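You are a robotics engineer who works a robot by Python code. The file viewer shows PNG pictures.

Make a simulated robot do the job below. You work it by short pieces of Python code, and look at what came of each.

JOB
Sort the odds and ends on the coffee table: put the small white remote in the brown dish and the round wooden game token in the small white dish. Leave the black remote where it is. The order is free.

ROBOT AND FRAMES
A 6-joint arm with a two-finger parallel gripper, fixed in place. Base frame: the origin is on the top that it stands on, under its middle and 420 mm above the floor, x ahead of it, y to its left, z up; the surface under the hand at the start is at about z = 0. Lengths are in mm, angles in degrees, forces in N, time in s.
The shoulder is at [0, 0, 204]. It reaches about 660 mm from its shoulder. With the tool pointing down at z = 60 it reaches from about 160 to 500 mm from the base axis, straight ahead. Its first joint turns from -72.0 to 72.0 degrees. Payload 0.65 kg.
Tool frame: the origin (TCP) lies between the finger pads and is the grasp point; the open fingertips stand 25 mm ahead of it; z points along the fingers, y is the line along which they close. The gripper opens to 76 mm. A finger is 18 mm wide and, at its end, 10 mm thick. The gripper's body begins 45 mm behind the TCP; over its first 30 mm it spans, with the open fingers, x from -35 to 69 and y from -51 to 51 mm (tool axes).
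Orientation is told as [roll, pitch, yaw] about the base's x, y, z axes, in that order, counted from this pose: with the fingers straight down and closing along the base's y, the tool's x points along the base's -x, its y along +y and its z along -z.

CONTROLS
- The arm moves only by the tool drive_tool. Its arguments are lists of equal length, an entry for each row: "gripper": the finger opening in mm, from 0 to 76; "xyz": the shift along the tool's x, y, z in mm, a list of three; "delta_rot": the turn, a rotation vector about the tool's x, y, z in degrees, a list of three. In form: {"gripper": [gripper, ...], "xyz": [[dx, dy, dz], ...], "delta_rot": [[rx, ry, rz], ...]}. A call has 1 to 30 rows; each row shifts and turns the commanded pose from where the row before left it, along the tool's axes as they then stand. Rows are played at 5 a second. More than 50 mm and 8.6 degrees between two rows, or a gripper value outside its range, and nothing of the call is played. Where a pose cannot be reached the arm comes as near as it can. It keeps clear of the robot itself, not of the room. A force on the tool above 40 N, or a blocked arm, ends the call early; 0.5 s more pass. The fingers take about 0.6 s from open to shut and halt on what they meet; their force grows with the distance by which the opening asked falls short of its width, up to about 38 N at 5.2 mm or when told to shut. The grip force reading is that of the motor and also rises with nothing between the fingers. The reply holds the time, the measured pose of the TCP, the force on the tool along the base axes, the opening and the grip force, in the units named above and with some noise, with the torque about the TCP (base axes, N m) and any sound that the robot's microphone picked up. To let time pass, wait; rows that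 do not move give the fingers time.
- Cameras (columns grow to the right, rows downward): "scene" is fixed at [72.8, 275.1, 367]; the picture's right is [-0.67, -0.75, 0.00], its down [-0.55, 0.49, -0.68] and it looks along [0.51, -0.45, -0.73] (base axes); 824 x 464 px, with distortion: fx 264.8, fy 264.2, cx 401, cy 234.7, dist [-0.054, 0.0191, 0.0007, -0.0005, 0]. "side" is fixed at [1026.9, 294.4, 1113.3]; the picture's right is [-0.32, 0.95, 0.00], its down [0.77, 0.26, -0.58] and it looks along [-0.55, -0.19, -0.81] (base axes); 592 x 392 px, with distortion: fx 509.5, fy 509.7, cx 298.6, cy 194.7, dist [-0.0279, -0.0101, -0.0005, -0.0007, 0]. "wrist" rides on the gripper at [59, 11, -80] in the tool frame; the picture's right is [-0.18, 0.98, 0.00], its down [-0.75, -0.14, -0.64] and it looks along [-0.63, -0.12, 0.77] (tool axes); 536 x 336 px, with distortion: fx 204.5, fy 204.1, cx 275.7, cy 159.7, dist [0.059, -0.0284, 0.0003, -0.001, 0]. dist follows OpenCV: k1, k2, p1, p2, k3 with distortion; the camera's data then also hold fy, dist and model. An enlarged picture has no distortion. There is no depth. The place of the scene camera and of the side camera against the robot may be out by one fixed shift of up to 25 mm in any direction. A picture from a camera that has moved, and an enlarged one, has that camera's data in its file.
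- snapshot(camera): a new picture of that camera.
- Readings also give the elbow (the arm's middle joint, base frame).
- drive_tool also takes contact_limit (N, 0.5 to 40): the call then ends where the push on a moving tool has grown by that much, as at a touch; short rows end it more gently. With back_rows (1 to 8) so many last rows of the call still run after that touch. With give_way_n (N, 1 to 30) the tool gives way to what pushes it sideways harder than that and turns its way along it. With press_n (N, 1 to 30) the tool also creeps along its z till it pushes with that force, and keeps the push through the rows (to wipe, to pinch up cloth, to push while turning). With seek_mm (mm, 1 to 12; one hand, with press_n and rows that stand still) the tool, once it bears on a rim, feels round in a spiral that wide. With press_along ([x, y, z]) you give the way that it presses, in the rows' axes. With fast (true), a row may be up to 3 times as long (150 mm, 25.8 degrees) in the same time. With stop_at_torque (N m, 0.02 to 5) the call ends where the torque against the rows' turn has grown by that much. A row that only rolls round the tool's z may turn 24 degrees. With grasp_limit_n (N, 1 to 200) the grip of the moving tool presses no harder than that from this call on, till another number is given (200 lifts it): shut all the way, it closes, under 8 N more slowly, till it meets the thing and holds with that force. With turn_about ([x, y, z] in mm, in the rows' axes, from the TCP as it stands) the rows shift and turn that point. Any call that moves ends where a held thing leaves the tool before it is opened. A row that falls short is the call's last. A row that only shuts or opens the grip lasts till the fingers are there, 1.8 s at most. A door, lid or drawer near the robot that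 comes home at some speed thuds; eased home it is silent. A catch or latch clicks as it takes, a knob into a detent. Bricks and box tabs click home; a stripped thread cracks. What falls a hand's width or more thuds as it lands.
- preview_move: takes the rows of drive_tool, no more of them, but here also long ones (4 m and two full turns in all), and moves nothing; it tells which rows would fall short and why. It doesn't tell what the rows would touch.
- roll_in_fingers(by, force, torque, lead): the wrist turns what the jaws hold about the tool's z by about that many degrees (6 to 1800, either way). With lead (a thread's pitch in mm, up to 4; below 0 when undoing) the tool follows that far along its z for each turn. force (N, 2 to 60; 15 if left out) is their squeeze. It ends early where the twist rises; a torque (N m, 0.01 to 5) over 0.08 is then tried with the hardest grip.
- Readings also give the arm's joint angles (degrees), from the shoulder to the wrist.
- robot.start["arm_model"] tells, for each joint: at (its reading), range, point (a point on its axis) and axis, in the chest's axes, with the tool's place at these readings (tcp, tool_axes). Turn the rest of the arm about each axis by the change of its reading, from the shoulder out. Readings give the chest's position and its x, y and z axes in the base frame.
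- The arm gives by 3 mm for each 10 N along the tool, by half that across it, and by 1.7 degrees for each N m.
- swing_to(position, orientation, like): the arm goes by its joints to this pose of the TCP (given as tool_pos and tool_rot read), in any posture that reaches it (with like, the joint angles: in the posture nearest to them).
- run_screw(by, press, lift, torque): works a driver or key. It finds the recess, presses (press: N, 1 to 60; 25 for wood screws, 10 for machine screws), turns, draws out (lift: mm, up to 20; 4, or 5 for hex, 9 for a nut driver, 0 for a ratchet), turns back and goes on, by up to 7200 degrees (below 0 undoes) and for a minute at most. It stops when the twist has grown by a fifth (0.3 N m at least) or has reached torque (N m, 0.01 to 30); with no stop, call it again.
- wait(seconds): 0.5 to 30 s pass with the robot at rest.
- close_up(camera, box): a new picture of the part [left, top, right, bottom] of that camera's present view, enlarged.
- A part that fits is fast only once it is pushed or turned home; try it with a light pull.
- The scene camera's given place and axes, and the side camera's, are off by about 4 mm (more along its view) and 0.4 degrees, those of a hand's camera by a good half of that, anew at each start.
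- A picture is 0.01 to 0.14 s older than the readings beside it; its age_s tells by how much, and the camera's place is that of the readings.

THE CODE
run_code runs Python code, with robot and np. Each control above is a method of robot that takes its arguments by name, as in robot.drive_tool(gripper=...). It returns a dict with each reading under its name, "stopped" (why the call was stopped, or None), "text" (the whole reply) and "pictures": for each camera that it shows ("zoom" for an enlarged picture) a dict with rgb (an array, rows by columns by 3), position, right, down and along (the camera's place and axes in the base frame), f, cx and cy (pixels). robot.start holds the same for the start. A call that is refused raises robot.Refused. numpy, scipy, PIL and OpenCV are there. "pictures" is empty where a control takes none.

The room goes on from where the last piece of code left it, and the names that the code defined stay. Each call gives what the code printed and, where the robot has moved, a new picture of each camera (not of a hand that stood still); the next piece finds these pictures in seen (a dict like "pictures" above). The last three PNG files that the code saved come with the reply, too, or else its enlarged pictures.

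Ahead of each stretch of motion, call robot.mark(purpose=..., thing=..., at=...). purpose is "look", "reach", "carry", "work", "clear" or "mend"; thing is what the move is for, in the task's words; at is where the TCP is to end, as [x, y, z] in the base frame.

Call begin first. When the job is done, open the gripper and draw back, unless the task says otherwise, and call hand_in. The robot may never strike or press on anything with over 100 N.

Request:
begin()

```text
The code runs in /workdir/runs/start0.
clock: 0.0
tool_pos: [209.3, 167.8, 241.2]
tool_rot: [0.0, -0.1, 0.0]
wrist_force: [0.1, 0.2, -0.6]
moment: [0.01, 0.03, 0.03]
width: 76.0
grasp_force: 0.0
joint angles: [-38.8, -9.1, 0.0, 88.6, 0.0, 90.0, 38.8]
elbow: [-24.4, -19.9, 400.0]
chest position: [0.7, 0.5, 204.5]
chest axes: [[1.0, 0.0, 0.0], [0.0, 1.0, 0.0], [0.0, 0.0, 1.0]]
at 0 s; pictures: scene, wrist, side
```

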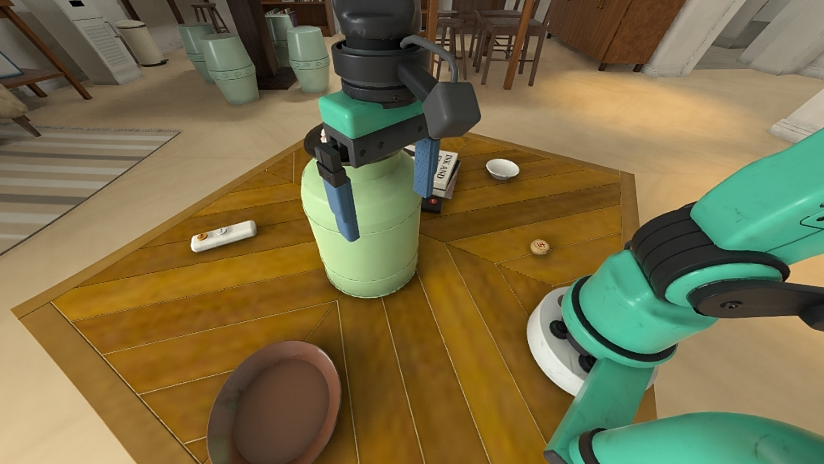

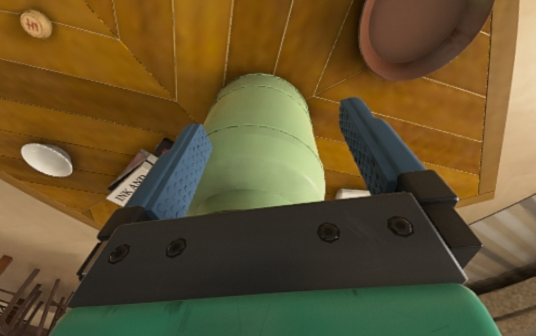

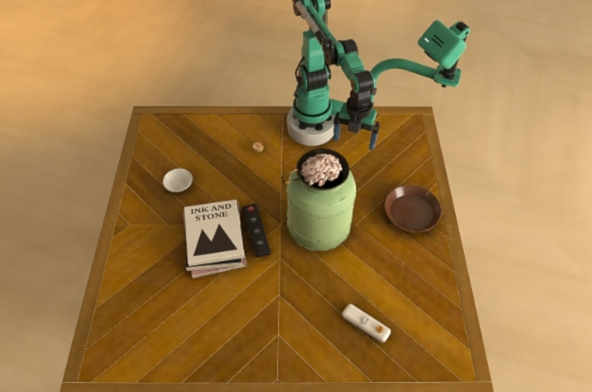

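```python
print(robot.start.keys())
print(robot.start['arm_model'])
for k,p in robot.start['pictures'].items():
    print(k,{a:b for a,b in p.items() if a!='rgb'})
from PIL import Image
def cu(cam,box,name):
    r=robot.close_up(camera=cam,box=box)
    p=r['pictures']['zoom']
    Image.fromarray(p['rgb']).save(name)
    print(name,p['rgb'].shape,{a:b for a,b in p.items() if a!='rgb'})
    return p
z1=cu('side',[260,120,460,260],'z1.png')
z2=cu('side',[315,285,415,360],'z2.png')
z3=cu('side',[150,120,290,215],'z3.png')
```

```text
dict_keys(['stopped', 'text', 'clock', 'tool_pos', 'tool_rot', 'wrist_force', 'moment', 'width', 'grasp_force', 'joint angles', 'elbow', 'chest position', 'chest axes', 'pictures', 'arm_model'])
{'at': [-38.79, -9.1, 0.0, 88.6, 0.0, 89.99, 38.84], 'range': [[-69.0, 69.0], [-52.0, 84.0], [0.0, 0.0], [28.0, 167.0], [-164.0, 164.0], [-115.0, 115.0], [-172.0, 172.0]], 'point': [[0.0, 0.0, -104.0], [0.0, 0.0, 0.0], [-7.4, -5.9, 59.3], [-24.7, -19.8, 197.5], [131.2, 105.4, 202.4], [209.1, 168.1, 202.4], [209.1, 168.1, 143.4]], 'axis': [[0.0, 0.0, -1.0], [0.0, 0.0, 0.0], [0.0, 0.0, 0.0], [0.0, 0.0, 0.0], [0.7794, 0.6265, 0.0], [-0.6265, 0.7794, 0.0], [0.0, 0.0001, -1.0]], 'slides': [False, False, False, False, False, False, False], 'tcp': [209.1, 168.1, 36.4], 'tool_axes': [[-1.0, 0.0007, 0.0], [0.0008, 1.0, 0.0001], [0.0, 0.0001, -1.0]]}
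scene {'position': array([ 72.8, 275.1, 367. ]), 'right': array([-0.665 , -0.7469,  0.    ]), 'down': array([-0.5467,  0.4868, -0.6812]), 'along': array([ 0.5088, -0.453 , -0.7321]), 'f': 264.8, 'cx': 401.0, 'cy': 234.7, 'fy': 264.2, 'dist': array([-0.054 ,  0.0191,  0.0007, -0.0005,  0.    ]), 'model': 'radial', 'age_s': 0.113}
wrist {'position': array([150.2, 179.8, 319.6]), 'right': array([ 1.838e-01,  9.830e-01, -7.000e-04]), 'down': array([ 0.7529, -0.1404,  0.643 ]), 'along': array([ 0.6319, -0.1188, -0.7659]), 'f': 204.5, 'cx': 275.7, 'cy': 159.7, 'fy': 204.1, 'dist': array([ 0.059 , -0.0284,  0.0003, -0.001 ,  0.    ]), 'model': 'radial', 'age_s': 0.11}
side {'position': array([1026.9,  294.4, 1113.3]), 'right': array([-0.3178,  0.9482,  0.    ]), 'down': array([ 0.7698,  0.258 , -0.5839]), 'along': array([-0.5536, -0.1855, -0.8118]), 'f': 509.5, 'cx': 298.6, 'cy': 194.7, 'fy': 509.7, 'dist': array([-0.0279, -0.0101, -0.0005, -0.0007,  0.    ]), 'model': 'radial', 'age_s': 0.135}
z1.png (393, 592, 3) {'position': array([1026.9,  294.4, 1113.3]), 'right': array([-0.3178,  0.9482,  0.    ]), 'down': array([ 0.7698,  0.258 , -0.5839]), 'along': array([-0.5536, -0.1855, -0.8118]), 'f': 1423.2, 'cx': 123.4, 'cy': 209.3, 'age_s': 0.135}
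z2.png (393, 592, 3) {'position': array([1026.9,  294.4, 1113.3]), 'right': array([-0.3178,  0.9482,  0.    ]), 'down': array([ 0.7698,  0.258 , -0.5839]), 'along': array([-0.5536, -0.1855, -0.8118]), 'f': 2639.1, 'cx': -50.0, 'cy': -468.3, 'age_s': 0.135}
z3.png (393, 592, 3) {'position': array([1026.9,  294.4, 1113.3]), 'right': array([-0.3178,  0.9482,  0.    ]), 'down': array([ 0.7698,  0.258 , -0.5839]), 'along': array([-0.5536, -0.1855, -0.8118]), 'f': 2100.6, 'cx': 620.7, 'cy': 308.6, 'age_s': 0.135}
at 0 s; pictures: z1.png, z2.png, z3.png
```

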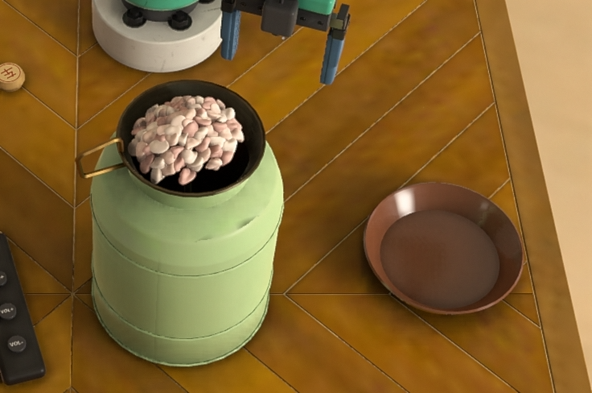

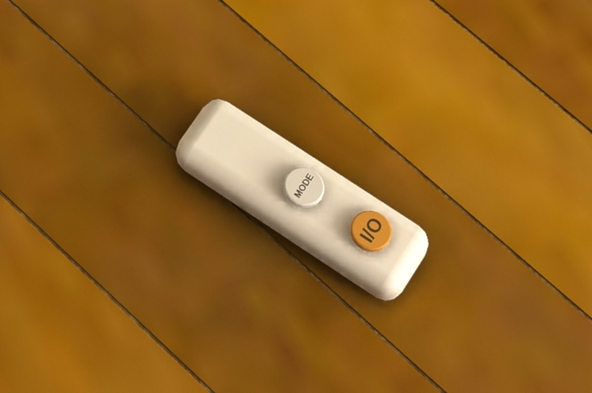

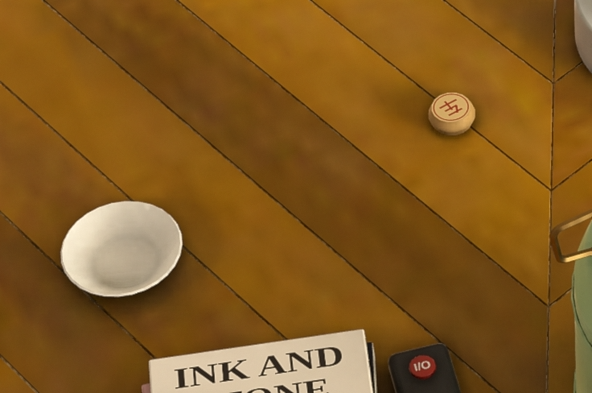

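```python
s1=cu('scene',[170,200,290,270],'s1.png')
s2=cu('scene',[470,140,590,270],'s2.png')
s3=cu('scene',[180,310,400,464],'s3.png')
```

```text
s1.png (460, 824, 3) {'position': array([ 72.8, 275.1, 367. ]), 'right': array([-0.665 , -0.7469,  0.    ]), 'down': array([-0.5467,  0.4868, -0.6812]), 'along': array([ 0.5088, -0.453 , -0.7321]), 'f': 1682.9, 'cx': 1524.4, 'cy': 228.7, 'age_s': 0.113}
s2.png (460, 824, 3) {'position': array([ 72.8, 275.1, 367. ]), 'right': array([-0.665 , -0.7469,  0.    ]), 'down': array([-0.5467,  0.4868, -0.6812]), 'along': array([ 0.5088, -0.453 , -0.7321]), 'f': 908.2, 'cx': -41.0, 'cy': 335.7, 'age_s': 0.113}
s3.png (460, 824, 3) {'position': array([ 72.8, 275.1, 367. ]), 'right': array([-0.665 , -0.7469,  0.    ]), 'down': array([-0.5467,  0.4868, -0.6812]), 'along': array([ 0.5088, -0.453 , -0.7321]), 'f': 750.3, 'cx': 737.6, 'cy': -214.6, 'age_s': 0.113}
at 0 s; pictures: s1.png, s2.png, s3.png
```

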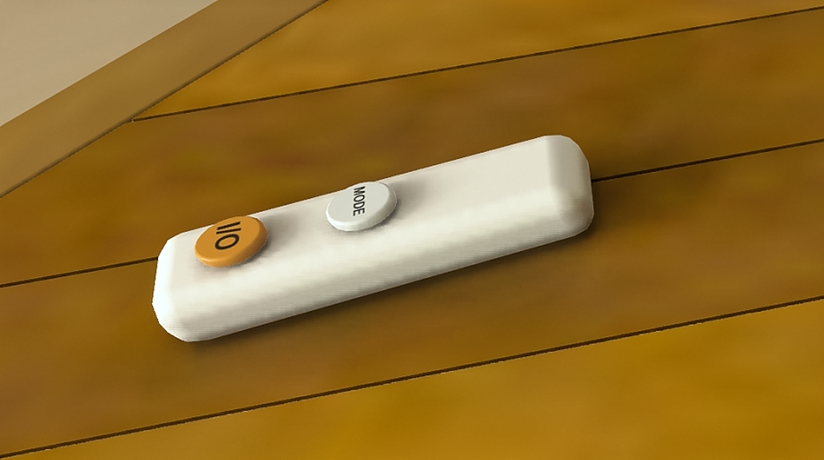

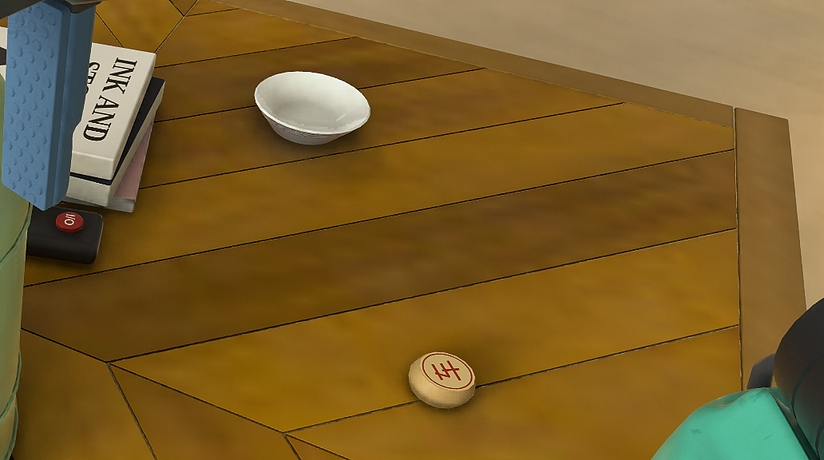

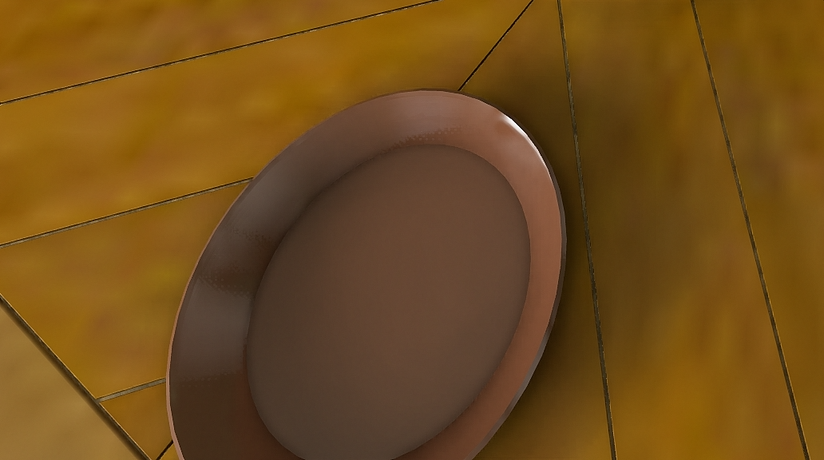

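```python
import cv2
def ray(p,u,v):
    if 'dist' in p:
        K=np.array([[p['f'],0,p['cx']],[0,p.get('fy',p['f']),p['cy']],[0,0,1]])
        x,y=cv2.undistortPoints(np.array([[[u,v]]],float),K,np.array(p['dist']))[0,0]
    else:
        x,y=(u-p['cx'])/p['f'],(v-p['cy'])/p['f']
    d=x*np.array(p['right'])+y*np.array(p['down'])+np.array(p['along'])
    return np.array(p['position'],float),d/np.linalg.norm(d)
def onz(p,u,v,z=0):
    o,d=ray(p,u,v); return o+d*(z-o[2])/d[2]
def tri(*obs):
    A=np.zeros((3,3));b=np.zeros(3);rs=[ray(*o) for o in obs]
    for o,d in rs:
        M=np.eye(3)-np.outer(d,d);A+=M;b+=M@o
    X=np.linalg.solve(A,b)
    return X.round(1),[round(float(np.linalg.norm(np.cross(X-o,d))),1) for o,d in rs]
def proj(p,X):
    X=np.atleast_2d(X)-p['position']
    x=X@p['right']/(X@p['along']);y=X@p['down']/(X@p['along'])
    if 'dist' in p:
        k1,k2,p1,p2,k3=p['dist'];r2=x*x+y*y;s=1+k1*r2+k2*r2*r2+k3*r2**3
        x,y=x*s+2*p1*x*y+p2*(r2+2*x*x),y*s+p1*(r2+2*y*y)+2*p2*x*y
    return np.c_[x*p['f']+p['cx'],y*p.get('fy',p['f'])+p['cy']]
np.set_printoptions(suppress=True,precision=2)
print('IO',tri((z2,371,230),(s1,229,238)))
print('MODE',tri((z2,305,186),(s1,360,203)))
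print('token',tri((z3,451,107),(s2,447,370)))
print('wdish',tri((z3,122,249),(s2,312,103)))
print('blackIO',tri((z3,422,365),(s2,69,219)))
w1=cu('wrist',[0,0,200,200],'w1.png')
w2=cu('wrist',[300,0,536,140],'w2.png')
s4=cu('scene',[280,90,460,310],'s4.png')
```

```text
IO (array([568.7, 334.6,   8.4]), [1.3, 1.3])
MODE (array([558.5, 302.2,   8.4]), [0.9, 0.9])
token (array([ 137.1, -130.3,   -2.3]), [1.5, 1.5])
wdish (array([ 327.8, -290.2,    2.9]), [1.0, 1.0])
blackIO (array([353. , -65.2,   4.7]), [0.2, 0.2])
w1.png (332, 536, 3) {'position': array([150.2, 179.8, 319.6]), 'right': array([ 0.18,  0.98, -0.  ]), 'down': array([ 0.75, -0.14,  0.64]), 'along': array([ 0.63, -0.12, -0.77]), 'f': 328.7, 'cx': 556.9, 'cy': 267.5, 'age_s': 0.11}
w2.png (332, 536, 3) {'position': array([150.2, 179.8, 319.6]), 'right': array([ 0.18,  0.98, -0.  ]), 'down': array([ 0.75, -0.14,  0.64]), 'along': array([ 0.63, -0.12, -0.77]), 'f': 452.3, 'cx': -52.7, 'cy': 367.9, 'age_s': 0.11}
s4.png (460, 824, 3) {'position': array([ 72.8, 275.1, 367. ]), 'right': array([-0.67, -0.75,  0.  ]), 'down': array([-0.55,  0.49, -0.68]), 'along': array([ 0.51, -0.45, -0.73]), 'f': 540.9, 'cx': 477.0, 'cy': 303.5, 'age_s': 0.113}
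at 0 s; pictures: w1.png, w2.png, s4.png
```

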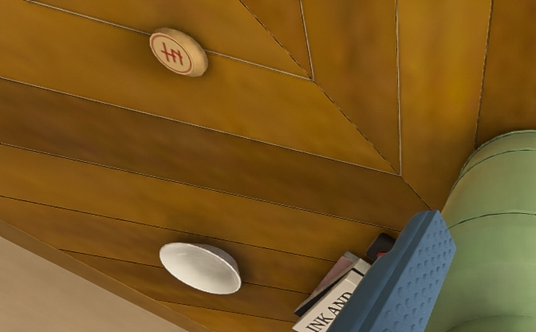

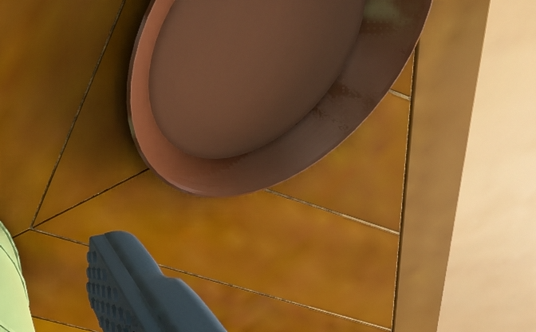

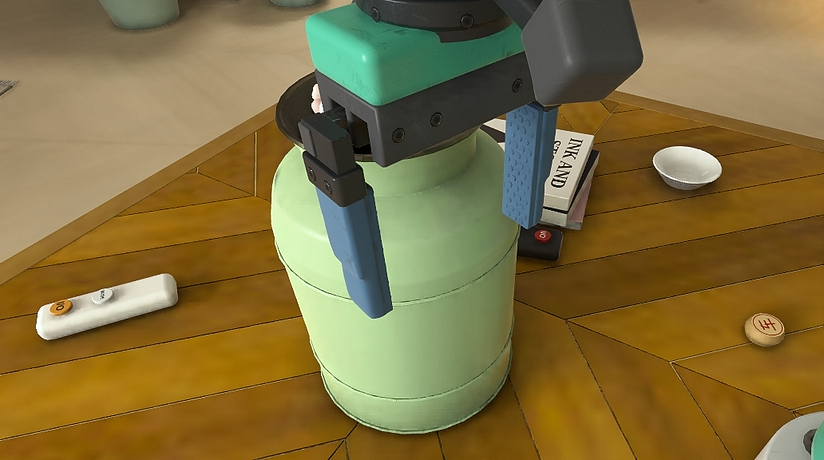

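```python
P=robot.start['pictures']
print('A',tri((z3,551,189),(s2,285,433)),onz(w1,312,80))
print('B',tri((z3,549,304),(s2,108,362)),onz(w1,401,176))
print('C',tri((z1,284,294),(s4,357,427)),onz(w2,32,229))
print('token', [onz(w1,173,53,z) for z in (0,10,15)])
f1=cu('side',[320,100,400,160],'f1.png')
f2=cu('scene',[310,130,460,250],'f2.png')
f3=cu('side',[270,135,370,255],'f3.png')
```

```text
A (array([174. , -42.9, -17.1]), [1.0, 1.0]) [168.69 -37.88   0.  ]
B (array([268.3, -10.2, -15.7]), [0.4, 0.4]) [263.6   -4.93   0.  ]
C (array([301.5, 204.8, -14.7]), [5.4, 5.4]) [294.53 215.76   0.  ]
token [array([ 130.21, -137.26,    0.  ]), array([ 130.84, -127.34,   10.  ]), array([ 131.15, -122.38,   15.  ])]
f1.png (393, 592, 3) {'position': array([1026.9,  294.4, 1113.3]), 'right': array([-0.32,  0.95,  0.  ]), 'down': array([ 0.77,  0.26, -0.58]), 'along': array([-0.55, -0.19, -0.81]), 'f': 3323.4, 'cx': -105.5, 'cy': 618.8, 'age_s': 0.135}
f2.png (460, 824, 3) {'position': array([ 72.8, 275.1, 367. ]), 'right': array([-0.67, -0.75,  0.  ]), 'down': array([-0.55,  0.49, -0.68]), 'along': array([ 0.51, -0.45, -0.73]), 'f': 998.9, 'cx': 473.4, 'cy': 401.6, 'age_s': 0.113}
f3.png (393, 592, 3) {'position': array([1026.9,  294.4, 1113.3]), 'right': array([-0.32,  0.95,  0.  ]), 'down': array([ 0.77,  0.26, -0.58]), 'along': array([-0.55, -0.19, -0.81]), 'f': 1665.2, 'cx': 225.9, 'cy': 195.2, 'age_s': 0.135}
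at 0 s; pictures: f1.png, f2.png, f3.png
```

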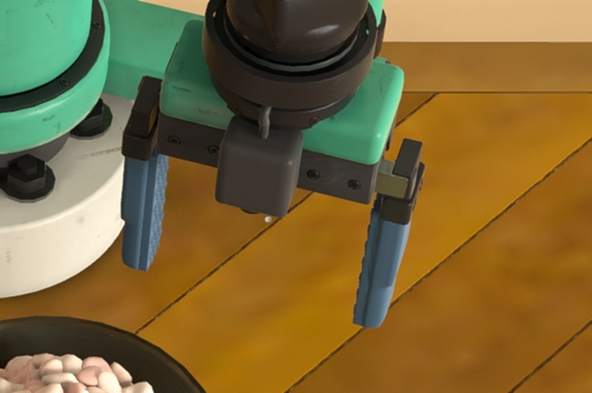

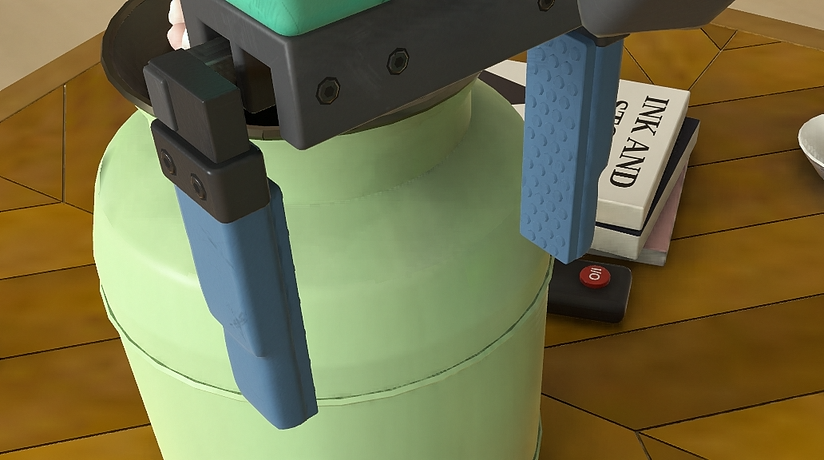

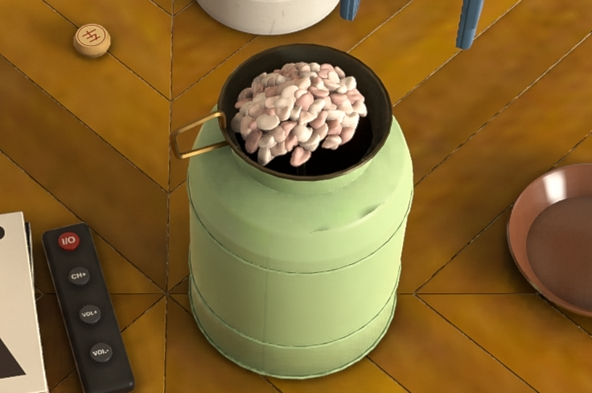

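```python
print('Ltip',tri((f1,367,322),(f2,283,413)),'true',(209.3,210.8,216.2))
print('Rtip',tri((f1,136,264),(f2,557,245)),'true',(209.3,124.8,216.2))
SH=np.array([-5,5,16.])
def sh(p):
    q=dict(p);q['position']=np.array(p['position'])+SH;return q
Z1,Z2,Z3,S1,S2,S3,S4,F1,F2,F3=[sh(p) for p in (z1,z2,z3,s1,s2,s3,s4,f1,f2,f3)]
from scipy.optimize import least_squares
def fitcirc(obs,x0,zfix=None):
    def res(x):
        z=x[2] if zfix is None else zfix
        return [np.linalg.norm(onz(p,u,v,z)[:2]-x[:2])-x[3] for p,pts in obs for u,v in pts]
    r=least_squares(res,x0);return r.x.round(1),np.round(r.fun,1)
print('brown rim',fitcirc([(Z1,[(364,240),(435,181),(524,255),(455,314),(385,198),(500,298),(390,290)]),(S3,[(425,89),(566,240),(167,385),(252,180),(530,135),(520,400)]),(w2,[(127,100),(210,197),(330,155),(415,45)])],[270,340,25,75]))
print('brown floor',fitcirc([(Z1,[(381,252),(435,210),(499,262),(445,307)]),(S3,[(440,144),(530,240),(245,355),(310,205),(480,400)]),(w2,[(149,90),(212,159),(320,100),(362,20)])],[270,340,5,55]))
print('white rim',fitcirc([(Z3,[(61,257),(128,201),(183,240),(115,296)]),(S2,[(254,95),(300,71),(370,111),(325,134)]),(w1,[(160,250),(241,285),(185,243),(215,293)])],[320,-285,20,40]))
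print('can rim',fitcirc([(F3,[(218,108),(305,43),(393,110),(305,180)]),(S4,[(276,112),(300,78),(300,145),(365,162),(440,148)])],[350,100,220,50]))
print('can base',fitcirc([(F3,[(295,379),(225,355),(370,350)]),(S4,[(415,433),(340,408),(490,400)])],[350,100,0,80],0))
for nm,p,pts in (('side',Z2,[(217,98),(176,155),(390,301),(429,240)]),('scene',S1,[(560,135),(593,215),(185,341),(160,240)])):
    print(nm,[onz(p,u,v,12) for u,v in pts])
print('IO',tri((Z2,371,230),(S1,229,238)))
print('MODE',tri((Z2,305,186),(S1,360,203)))
print('token',tri((Z3,451,107),(S2,447,370),(w1,173,53)))
```

```text
Ltip (array([219.4, 204.7, 194.6]), [0.6, 0.6]) true (209.3, 210.8, 216.2)
Rtip (array([219.5, 116.3, 196.6]), [2.0, 2.0]) true (209.3, 124.8, 216.2)
brown rim (array([211.6, 346.5,  24.3,  74.9]), array([ 0.8,  0.3, -1.7,  0.8, -0.4, -2.4,  1. , -1. , -0.5,  2.6,  1. ,
       -1.6,  1.3,  0.6, -0.9,  0.9, -0.8]))
brown floor (array([211.3, 346.9,   3.2,  56.7]), array([ 0.5, -1.1, -2.5, -1.2, -0.4, -0.8,  2.8,  0.8,  2.1,  0.3,  0. ,
       -0.4, -0.2]))
white rim (array([ 323.1, -284.6,   20.7,   40.2]), array([-0.5, -1.5,  0.5,  0.6, -0.5,  1.2,  0.5, -0.3,  0.3, -0.4,  0.6,
       -0.6]))
can rim (array([325.2, 123.6, 234.5,  60.5]), array([-0.5, -0.5, -0.3, -0.1, -1.2,  1.7, -1.1,  1.8,  0.2]))
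can base (array([324.5, 123.1,   0. ,  80.5]), array([-0.2,  0.1, -0.7, -0.8,  1.3,  0.2]))
side [array([520.46, 258.61,  12.  ]), array([552.48, 248.38,  12.  ]), array([587.06, 353.78,  12.  ]), array([555.05, 363.82,  12.  ])]
scene [array([559.67, 252.26,  12.  ]), array([517.81, 257.84,  12.  ]), array([545.69, 363.09,  12.  ]), array([593.71, 358.57,  12.  ])]
IO (array([563.7, 339.6,  24.4]), [1.3, 1.3])
MODE (array([553.5, 307.2,  24.4]), [0.9, 0.9])
token (array([ 131.6, -125.3,   13. ]), [1.3, 1.8, 0.9])
at 0 s; pictures: none, as the robot has not moved
```

```python
from scipy.spatial.transform import Rotation as Rot, Slerp
R0=np.diag([-1.,1,-1])
def Rof(rpy): return Rot.from_euler('xyz',rpy,degrees=True).as_matrix()@R0
def rpyof(R): return Rot.from_matrix(R@R0.T).as_euler('xyz',degrees=True)
cur_p=np.array(robot.start['tool_pos'],float);cur_R=Rof(robot.start['tool_rot'])
def rows(poses,p=None,R=None):
    p=cur_p if p is None else p;R=cur_R if R is None else R
    xyz=[];dr=[]
    for q,S in poses:
        xyz.append((R.T@(np.array(q)-p)).tolist());dr.append(Rot.from_matrix(R.T@S).as_rotvec(degrees=True).tolist());p,R=np.array(q,float),S
    return xyz,dr
def prev(poses,g=76):
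    xyz,dr=rows(poses)
    return robot.preview_move(gripper=[g]*len(xyz),xyz=xyz,delta_rot=dr)
def Rtilt(az,t,roll=0):
    # tool z leans outward by t toward azimuth az
    return Rot.from_euler('z',az,degrees=True).as_matrix()@Rot.from_euler('y',-t,degrees=True).as_matrix()@R0@Rot.from_euler('z',roll,degrees=True).as_matrix()
r=prev([([553,306,20],Rtilt(72,0))]);print(r)
for pos,az,t in [([553,306,15],72,45),([541,268,15],72,45),([541,268,15],27,50),([541,268,15],45,55),([553,306,15],29,60),([553,306,15],29,70),([131,-125,20],-44,0),([211,346,30],58,0)]:
    print(pos,az,t,prev([(pos,Rtilt(az,t))])['text'])
```

```text
{'stopped': None, 'text': 'would fall short: row 1 (row 1: the arm is stretched; short by 161.0 mm and 27.0 degrees; no clear posture reaches the last pose from here)', 'would fall short': 'row 1 (row 1: the arm is stretched; short by 161.0 mm and 27.0 degrees; no clear posture reaches the last pose from here)', 'pictures': {}}
[553, 306, 15] 72 45 would fall short: row 1 (row 1: joint 2 at its end (1 is at the shoulder); short by 69.0 mm and 13.0 degrees; no clear posture reaches the last pose from here)
[541, 268, 15] 72 45 would fall short: row 1 (row 1: joint 2 at its end (1 is at the shoulder); short by 45.0 mm and 9.0 degrees; no clear posture reaches the last pose from here)
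[541, 268, 15] 27 50 would fall short: row 1 (row 1: joint 2 at its end (1 is at the shoulder); short by 7.0 mm and 1.0 degrees; no clear posture reaches the last pose from here)
[541, 268, 15] 45 55 would fall short: row 1 (row 1: joint 2 at its end (1 is at the shoulder); short by 13.0 mm and 2.0 degrees; no clear posture reaches the last pose from here)
[553, 306, 15] 29 60 would fall short: row 1 (row 1: joint 2 at its end (1 is at the shoulder); short by 29.0 mm and 4.0 degrees; no clear posture reaches the last pose from here)
[553, 306, 15] 29 70 would fall short: row 1 (row 1: joint 2 at its end (1 is at the shoulder); short by 32.0 mm and 5.0 degrees; no clear posture reaches the last pose from here)
[131, -125, 20] -44 0 would fall short: row 1 (row 1: the arm would meet the robot's body; short by 79.0 mm and 10.0 degrees; no clear posture reaches the last pose from here)
[211, 346, 30] 58 0 every row is in reach
at 0 s; pictures: scene, wrist, side
```

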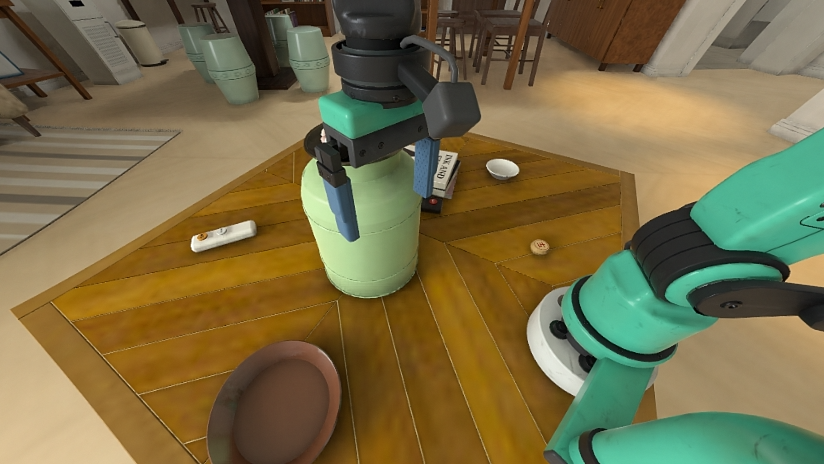

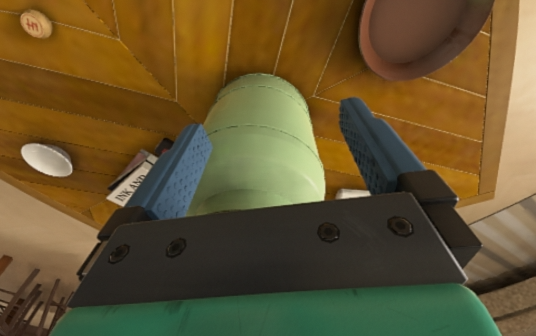

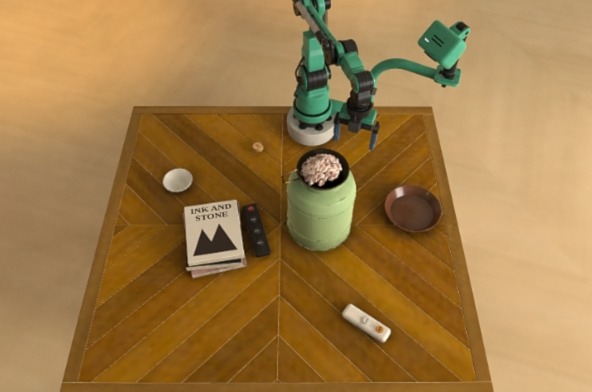

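```python
a1=cu('side',[270,0,420,150],'a1.png')
a2=cu('side',[60,100,300,392],'a2.png')
a3=cu('wrist',[310,165,400,215],'a3.png')
print(proj(F1,np.array([[150.2,179.8,319.6],[209.3,167.8,286],[209.3,167.8,347],[209.3,167.8,406]])))
print(proj(a3,np.array([[520,258,12],[555,364,12],[552,248,12]])))
```

```text
a1.png (393, 592, 3) {'position': array([1026.9,  294.4, 1113.3]), 'right': array([-0.32,  0.95,  0.  ]), 'down': array([ 0.77,  0.26, -0.58]), 'along': array([-0.55, -0.19, -0.81]), 'f': 1323.9, 'cx': 174.4, 'cy': 508.5, 'age_s': 0.135}
a2.png (393, 592, 3) {'position': array([1026.9,  294.4, 1113.3]), 'right': array([-0.32,  0.95,  0.  ]), 'down': array([ 0.77,  0.26, -0.58]), 'along': array([-0.55, -0.19, -0.81]), 'f': 678.1, 'cx': 406.4, 'cy': 126.7, 'age_s': 0.135}
a3.png (332, 536, 3) {'position': array([150.2, 179.8, 319.6]), 'right': array([ 0.18,  0.98, -0.  ]), 'down': array([ 0.75, -0.14,  0.64]), 'along': array([ 0.63, -0.12, -0.77]), 'f': 1242.8, 'cx': -207.6, 'cy': -17.4, 'age_s': 0.11}
[[ 362.44  -36.42]
 [ 277.24  139.62]
 [ 294.33   11.52]
 [ 312.37 -123.75]]
[[184.32 170.8 ]
 [469.22 197.34]
 [156.7  228.26]]
at 0 s; pictures: a1.png, a2.png, a3.png
```

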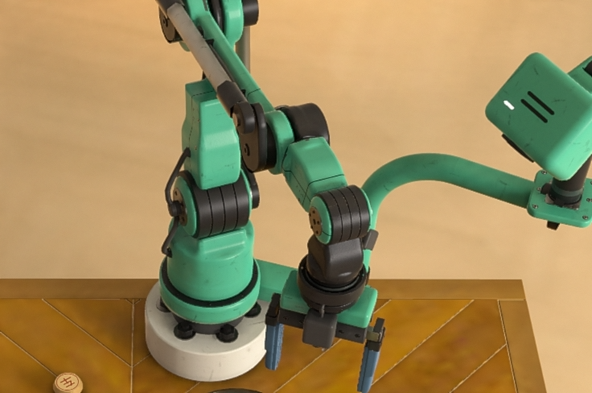

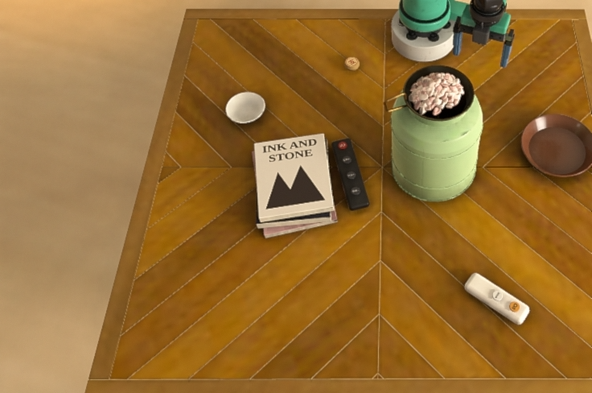

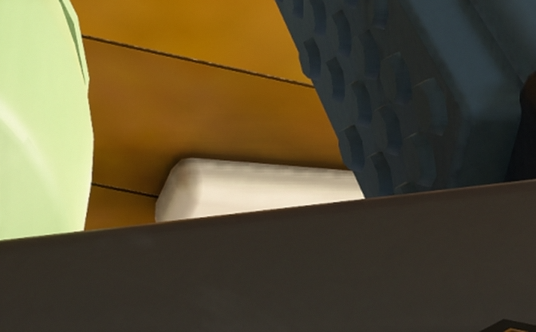

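```python
SH=np.array([-7,6,18.])
def draw(p,pts,name,col=(255,0,0),lines=None,scale=2):
    im=cv2.resize(np.ascontiguousarray(p['rgb']),None,fx=scale,fy=scale,interpolation=cv2.INTER_CUBIC)
    if pts is not None:
        for u,v in proj(p,np.array(pts,float)): cv2.circle(im,(int((u+.5)*scale),int((v+.5)*scale)),2,col,-1)
    for L in (lines or []):
        cv2.polylines(im,[((proj(p,np.array(L,float))+.5)*scale).astype(np.int32)],False,(0,255,255),1)
    Image.fromarray(im).save(name)
def circ(c,r,n=60): 
    t=np.linspace(0,2*np.pi,n);return np.c_[c[0]+r*np.cos(t),c[1]+r*np.sin(t),np.full(n,c[2])]
b1=cu('side',[315,20,395,100],'b1.png')
e=np.array([-0.6265,0.7794,0]);p5=np.array([131.2,105.4,406.4]);pw=np.array([209.1,168.1,406.4]);pe=np.array([-24.7,-19.8,401.5])
draw(sh(b1),[q+e*k for k in range(-50,51,10) for q in (p5,pw,(p5+pe)/2)],'b1.png')
draw(sh(f3),None,'b2.png',lines=[circ((324,123,z),r) for z,r in ((0,80),(40,82),(140,82),(170,82),(235,60))])
draw(sh(s4),None,'b3.png',lines=[circ((324,123,z),r) for z,r in ((0,80),(40,82),(140,82),(170,82),(235,60))])
```

```text
b1.png (393, 592, 3) {'position': array([1026.9,  294.4, 1113.3]), 'right': array([-0.32,  0.95,  0.  ]), 'down': array([ 0.77,  0.26, -0.58]), 'along': array([-0.55, -0.19, -0.81]), 'f': 2478.8, 'cx': 20.3, 'cy': 853.2, 'age_s': 0.135}
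at 0 s; pictures: b1.png, b2.png, b3.png
```

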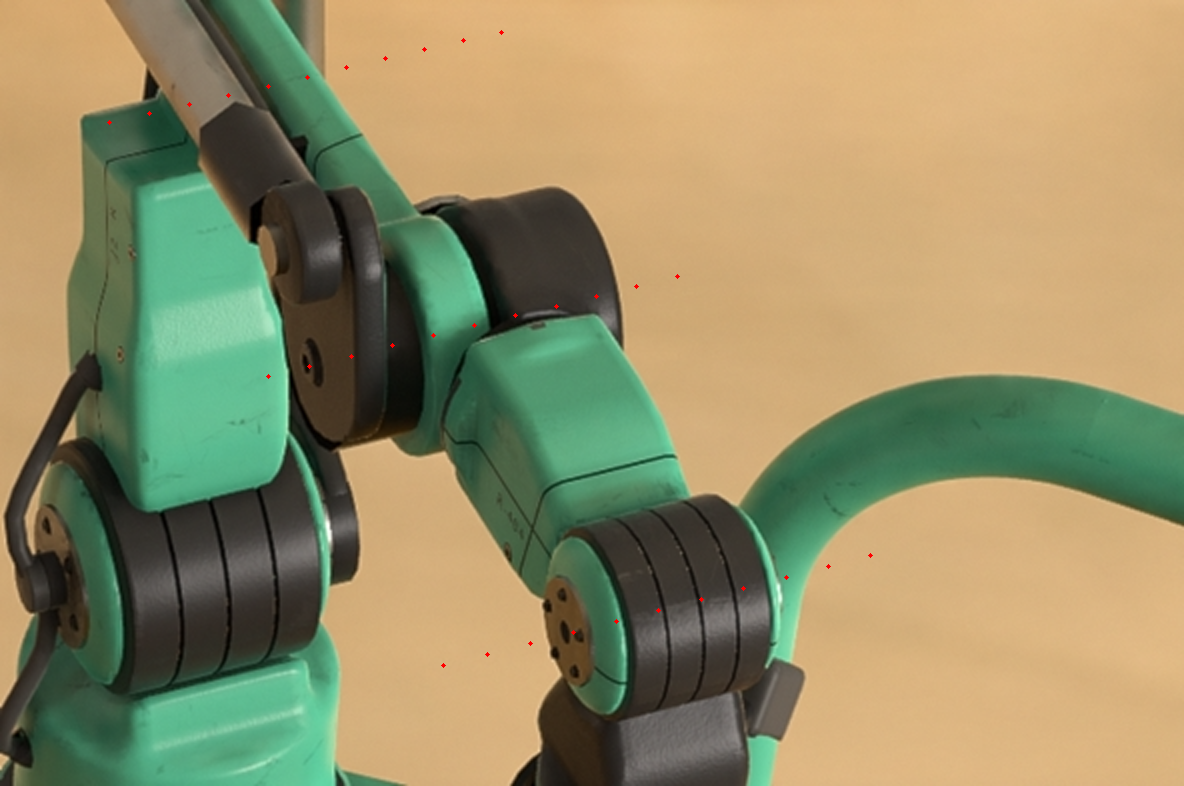

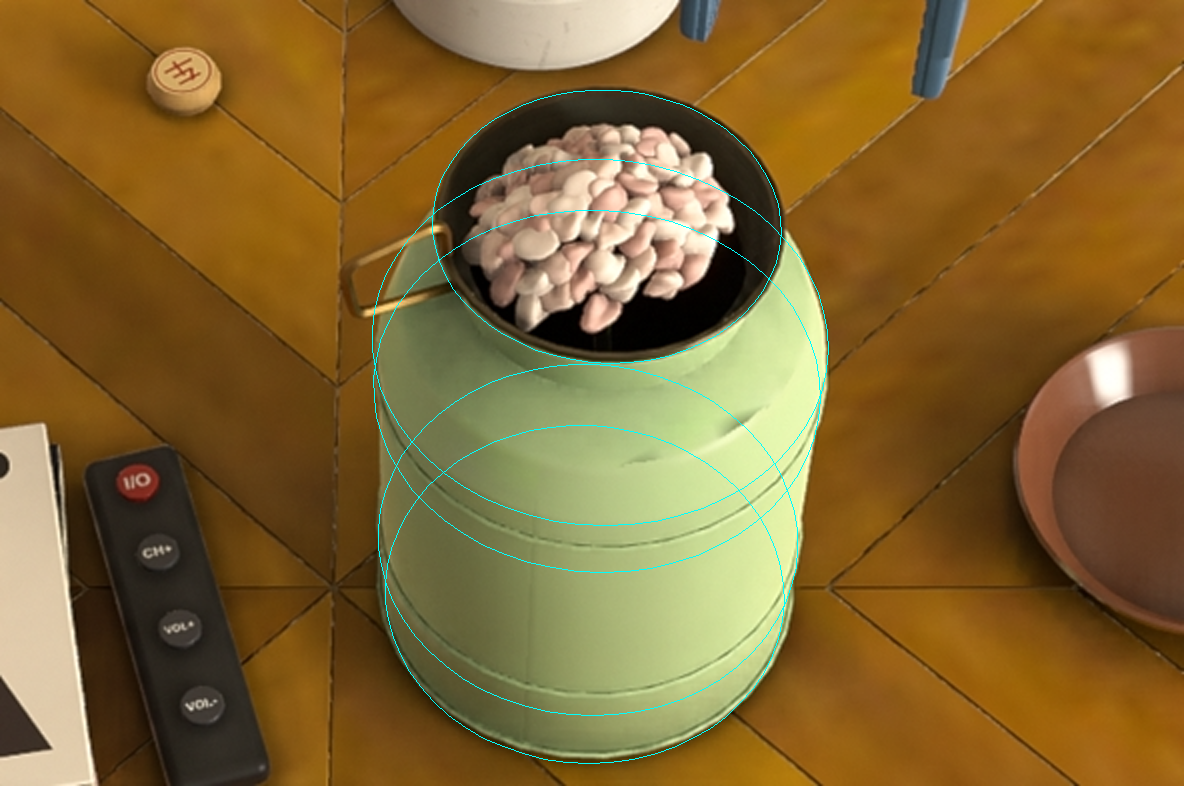

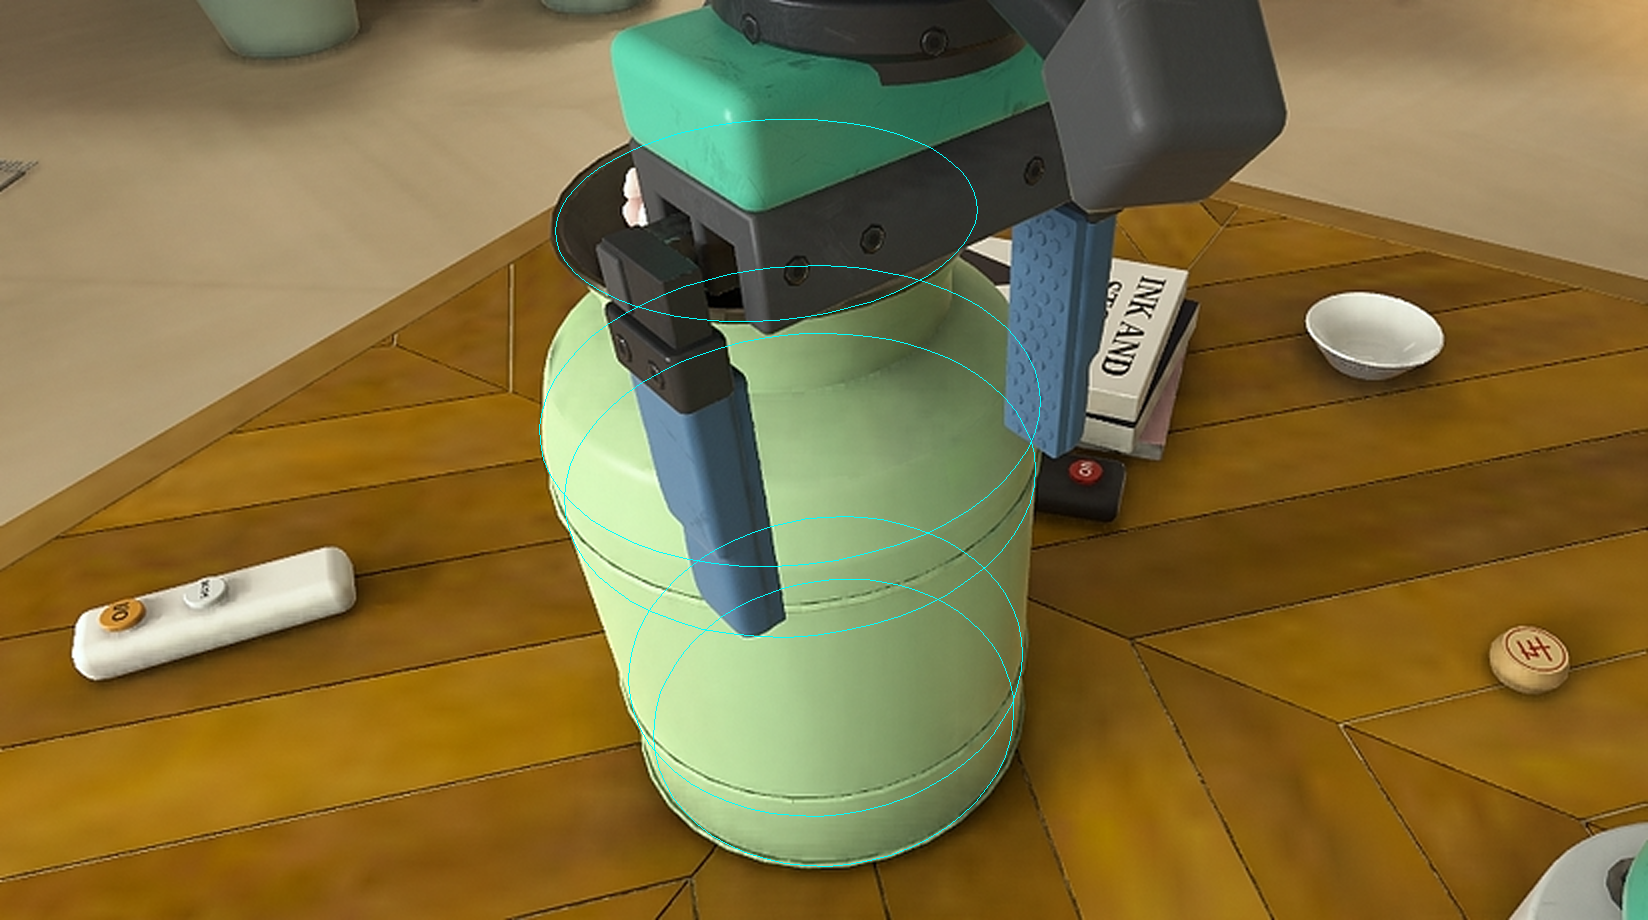

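```python
def cuq(cam,box):
    return robot.close_up(camera=cam,box=[int(b) for b in box])['pictures']['zoom']
def ortho(p,x0,x1,y0,y1,res=1.0,z=0):
    xs=np.arange(x0,x1,res);ys=np.arange(y0,y1,res)
    X,Y=np.meshgrid(xs,ys,indexing='ij')
    uv=proj(p,np.c_[X.ravel(),Y.ravel(),np.full(X.size,z)]).astype(np.float32)
    return cv2.remap(np.ascontiguousarray(p['rgb']),uv[:,0].reshape(X.shape),uv[:,1].reshape(X.shape),cv2.INTER_CUBIC)
feat={'A':(168,-38),'B':(263,-5),'C':(294,214)}
feat['D']=tuple(onz(w2,409,97)[:2]);feat['E']=tuple(onz(w2,399,233)[:2]);feat['F']=tuple(onz(sh(s1),131,121)[:2])
feat['G']=tuple(onz(sh(s2),739,325)[:2]);feat['H']=tuple(onz(sh(s2),624,102)[:2]);feat['I']=tuple(onz(sh(s2),484,69)[:2])
print(feat)
crops={}
tiles=[]
for cam in ('scene','side','wrist'):
    row=[]
    for k,(x,y) in feat.items():
        p=P[cam] if cam=='wrist' else sh(P[cam])
        u,v=proj(p,[x,y,0])[0];H,W=p['rgb'].shape[:2]
        t=np.zeros((160,160,3),np.uint8)
        if 3<u<W-3 and 3<v<H-3:
            w,h=W/6,H/6
            l=min(max(u-w/2,0),W-w);tp=min(max(v-h/2,0),H-h)
            q=cuq(cam,[l,tp,l+w,tp+h]);crops[cam,k]=q
            t=ortho(q if cam=='wrist' else sh(q),x-20,x+20,y-20,y+20,0.25)[:160,:160].copy()
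            cv2.drawMarker(t,(80,80),(0,255,255),cv2.MARKER_CROSS,8,1)
        cv2.putText(t,cam+k,(2,12),0,0.4,(255,255,255));row.append(t)
    tiles.append(np.hstack(row))
Image.fromarray(np.vstack(tiles)).save('m.png')
```

```text
{'A': (168, -38), 'B': (263, -5), 'C': (294, 214), 'D': (np.float64(252.47881792444207), np.float64(448.615125808254)), 'E': (np.float64(347.2542153884116), np.float64(481.52368862444314)), 'F': (np.float64(677.7637970464558), np.float64(356.1765481428811)), 'G': (np.float64(36.083215342939184), np.float64(-303.8931589567576)), 'H': (np.float64(178.19524948131962), np.float64(-496.87465924145306)), 'I': (np.float64(271.974869962198), np.float64(-462.55353504194545))}
at 0 s; pictures: m.png
```

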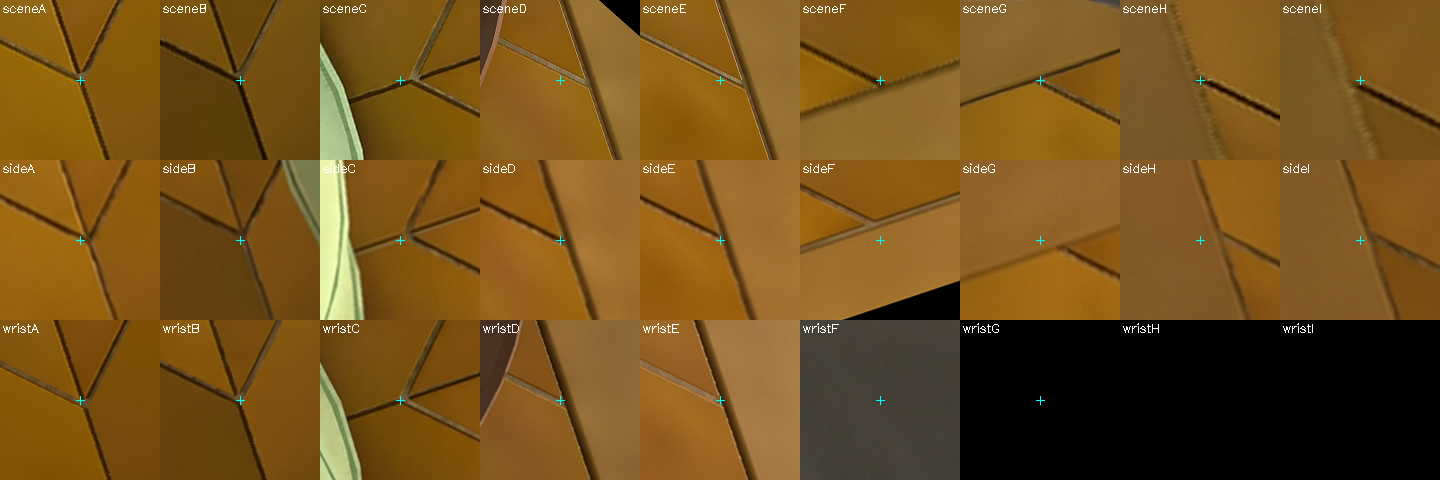

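```python
rd={'scene':[(81,77),(239,76),(416,78),(587,84),(744,87),(880,85),(1041,81),(1202,80),(1353,84)],
'side':[(89,240),(244,232),(411,233),(564,241),(723,238),(876,222),(1058,246),(1222,233),(1370,233)],
'wrist':[(84,402),(239,399),(405,401),(563,401),(723,401)]}
keys=list(feat);OBS=[]
for ci,cam in enumerate(('scene','side','wrist')):
    for i,(u,v) in enumerate(rd[cam]):
        k=keys[i];x,y=feat[k];q=crops[cam,k]
        X=[x-20+(v-160*ci)*.25,y-20+(u-160*i)*.25,0]
        OBS.append((cam,q,i,proj(q if cam=='wrist' else sh(q),X)[0]))
KN=[('side',f1,(209.3,210.8,216.2),(367,322)),('side',f1,(209.3,124.8,216.2),(136,264)),
    ('scene',f2,(209.3,210.8,216.2),(278,408)),('scene',f2,(209.3,124.8,216.2),(557,245))]
def corr(cam,p,c):
    ci=('scene','side','wrist').index(cam);v=c[3+6*ci:9+6*ci]
    q=dict(p)
    if cam=='wrist':
        B=np.c_[p['right'],p['down'],p['along']]
        q['position']=np.array(p['position'])+B@v[:3];M=Rot.from_rotvec(B@v[3:],degrees=True).as_matrix()
    else:
        q['position']=np.array(p['position'])+c[:3]+v[:3];M=Rot.from_rotvec(v[3:],degrees=True).as_matrix()
    for a in ('right','down','along'): q[a]=M@np.array(p[a])
    return q
def ba():
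    def res(x):
        c=x[:21];F=x[21:].reshape(-1,2);r=[]
        for cam,q,i,uv in OBS:
            o,d=ray(corr(cam,q,c),*uv);r+=list(np.cross(np.r_[F[i],0]-o,d)/0.5)
        for cam,q,X,uv in KN:
            o,d=ray(corr(cam,q,c),*uv);r+=list(np.cross(np.array(X)-o,d)/1.5)
        r+=list(c[:3]/15)
        for ci,(sp,sr) in enumerate(((3,.3),(3,.3),(1.7,.2))):
            r+=list(c[3+6*ci:6+6*ci]/sp)+list(c[6+6*ci:9+6*ci]/sr)
        return r
    s=least_squares(res,np.r_[SH,np.zeros(18),np.array([feat[k] for k in keys]).ravel()])
    print(s.x[:21],'cost',s.cost);return s.x[:21],s.x[21:].reshape(-1,2)
CAL,FE=ba();print(FE)
def C(cam,p): return corr(cam,p,CAL)
d_side=cuq('side',[370,178,460,240])
def edgefit(obs,x0,band=3.0,n=72,it=3):
    x=np.array(x0,float)
    for _ in range(it):
        O=[]
        for p in obs:
            im=cv2.GaussianBlur(p['rgb'].astype(np.float32),(0,0),0.8);H,W=im.shape[:2];pts=[]
            for t in np.linspace(0,2*np.pi,n,endpoint=False):
                rr=x[3]+np.linspace(-band,band,41)
                uv=proj(p,np.c_[x[0]+rr*np.cos(t),x[1]+rr*np.sin(t),np.full(41,x[2])]).astype(np.float32)
                if uv.min()<2 or uv[:,0].max()>W-3 or uv[:,1].max()>H-3: continue
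                c=cv2.remap(im,uv[None,:,0],uv[None,:,1],cv2.INTER_LINEAR)[0]
                g=np.abs(np.gradient(c[:,2]/c.sum(1)));pts.append(tuple(uv[np.argmax(g)]))
            O.append((p,pts))
        s=least_squares(lambda x:[np.linalg.norm(onz(p,u,v,x[2])[:2]-x[:2])-x[3] for p,pts in O for u,v in pts],x,loss='soft_l1',f_scale=.5)
        x=s.x
    return x,np.median(np.abs(s.fun))
obs=[C('side',d_side),C('scene',s3),C('wrist',w2)]
rim,e_=edgefit(obs,[211,346,24,75],5);print('rim',rim,e_)
fl,e_=fitcirc([(C('side',z1),[(381,252),(435,210),(499,262),(445,307)]),(C('scene',s3),[(440,144),(530,240),(245,355),(310,205),(480,400)]),(C('wrist',w2),[(149,90),(212,159),(320,100),(362,20)])],[270,340,5,55]);print('floor',fl,e_)
for i,p in enumerate(obs): draw(p,None,f'd{i}.png',lines=[circ(rim[:3],rim[3]),circ(fl[:3],fl[3])])
```

```text
[-7.05  2.59 16.46 -1.24  2.09 -2.98 -0.02 -0.05  0.16  0.96 -1.99  3.64
  0.35  0.07  0.02  1.12 -1.53 -1.49  0.2   0.09 -0.04] cost 17.67642665520036
[[ 166.13  -35.05]
 [ 259.8    -2.99]
 [ 290.52  217.69]
 [ 249.55  451.83]
 [ 343.99  484.38]
 [ 671.85  356.22]
 [  37.38 -298.27]
 [ 177.85 -488.97]
 [ 271.55 -457.52]]
rim [206.9  347.72  24.9   75.4 ] 0.4349199814085907
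floor [206.5 347.8   5.   56.7] [-0.7 -1.1 -0.8 -1.   0.3  0.1  0.6 -0.1  1.6 -0.   0.9  0.3 -0.2]
at 0 s; pictures: d0.png, d1.png, d2.png
```

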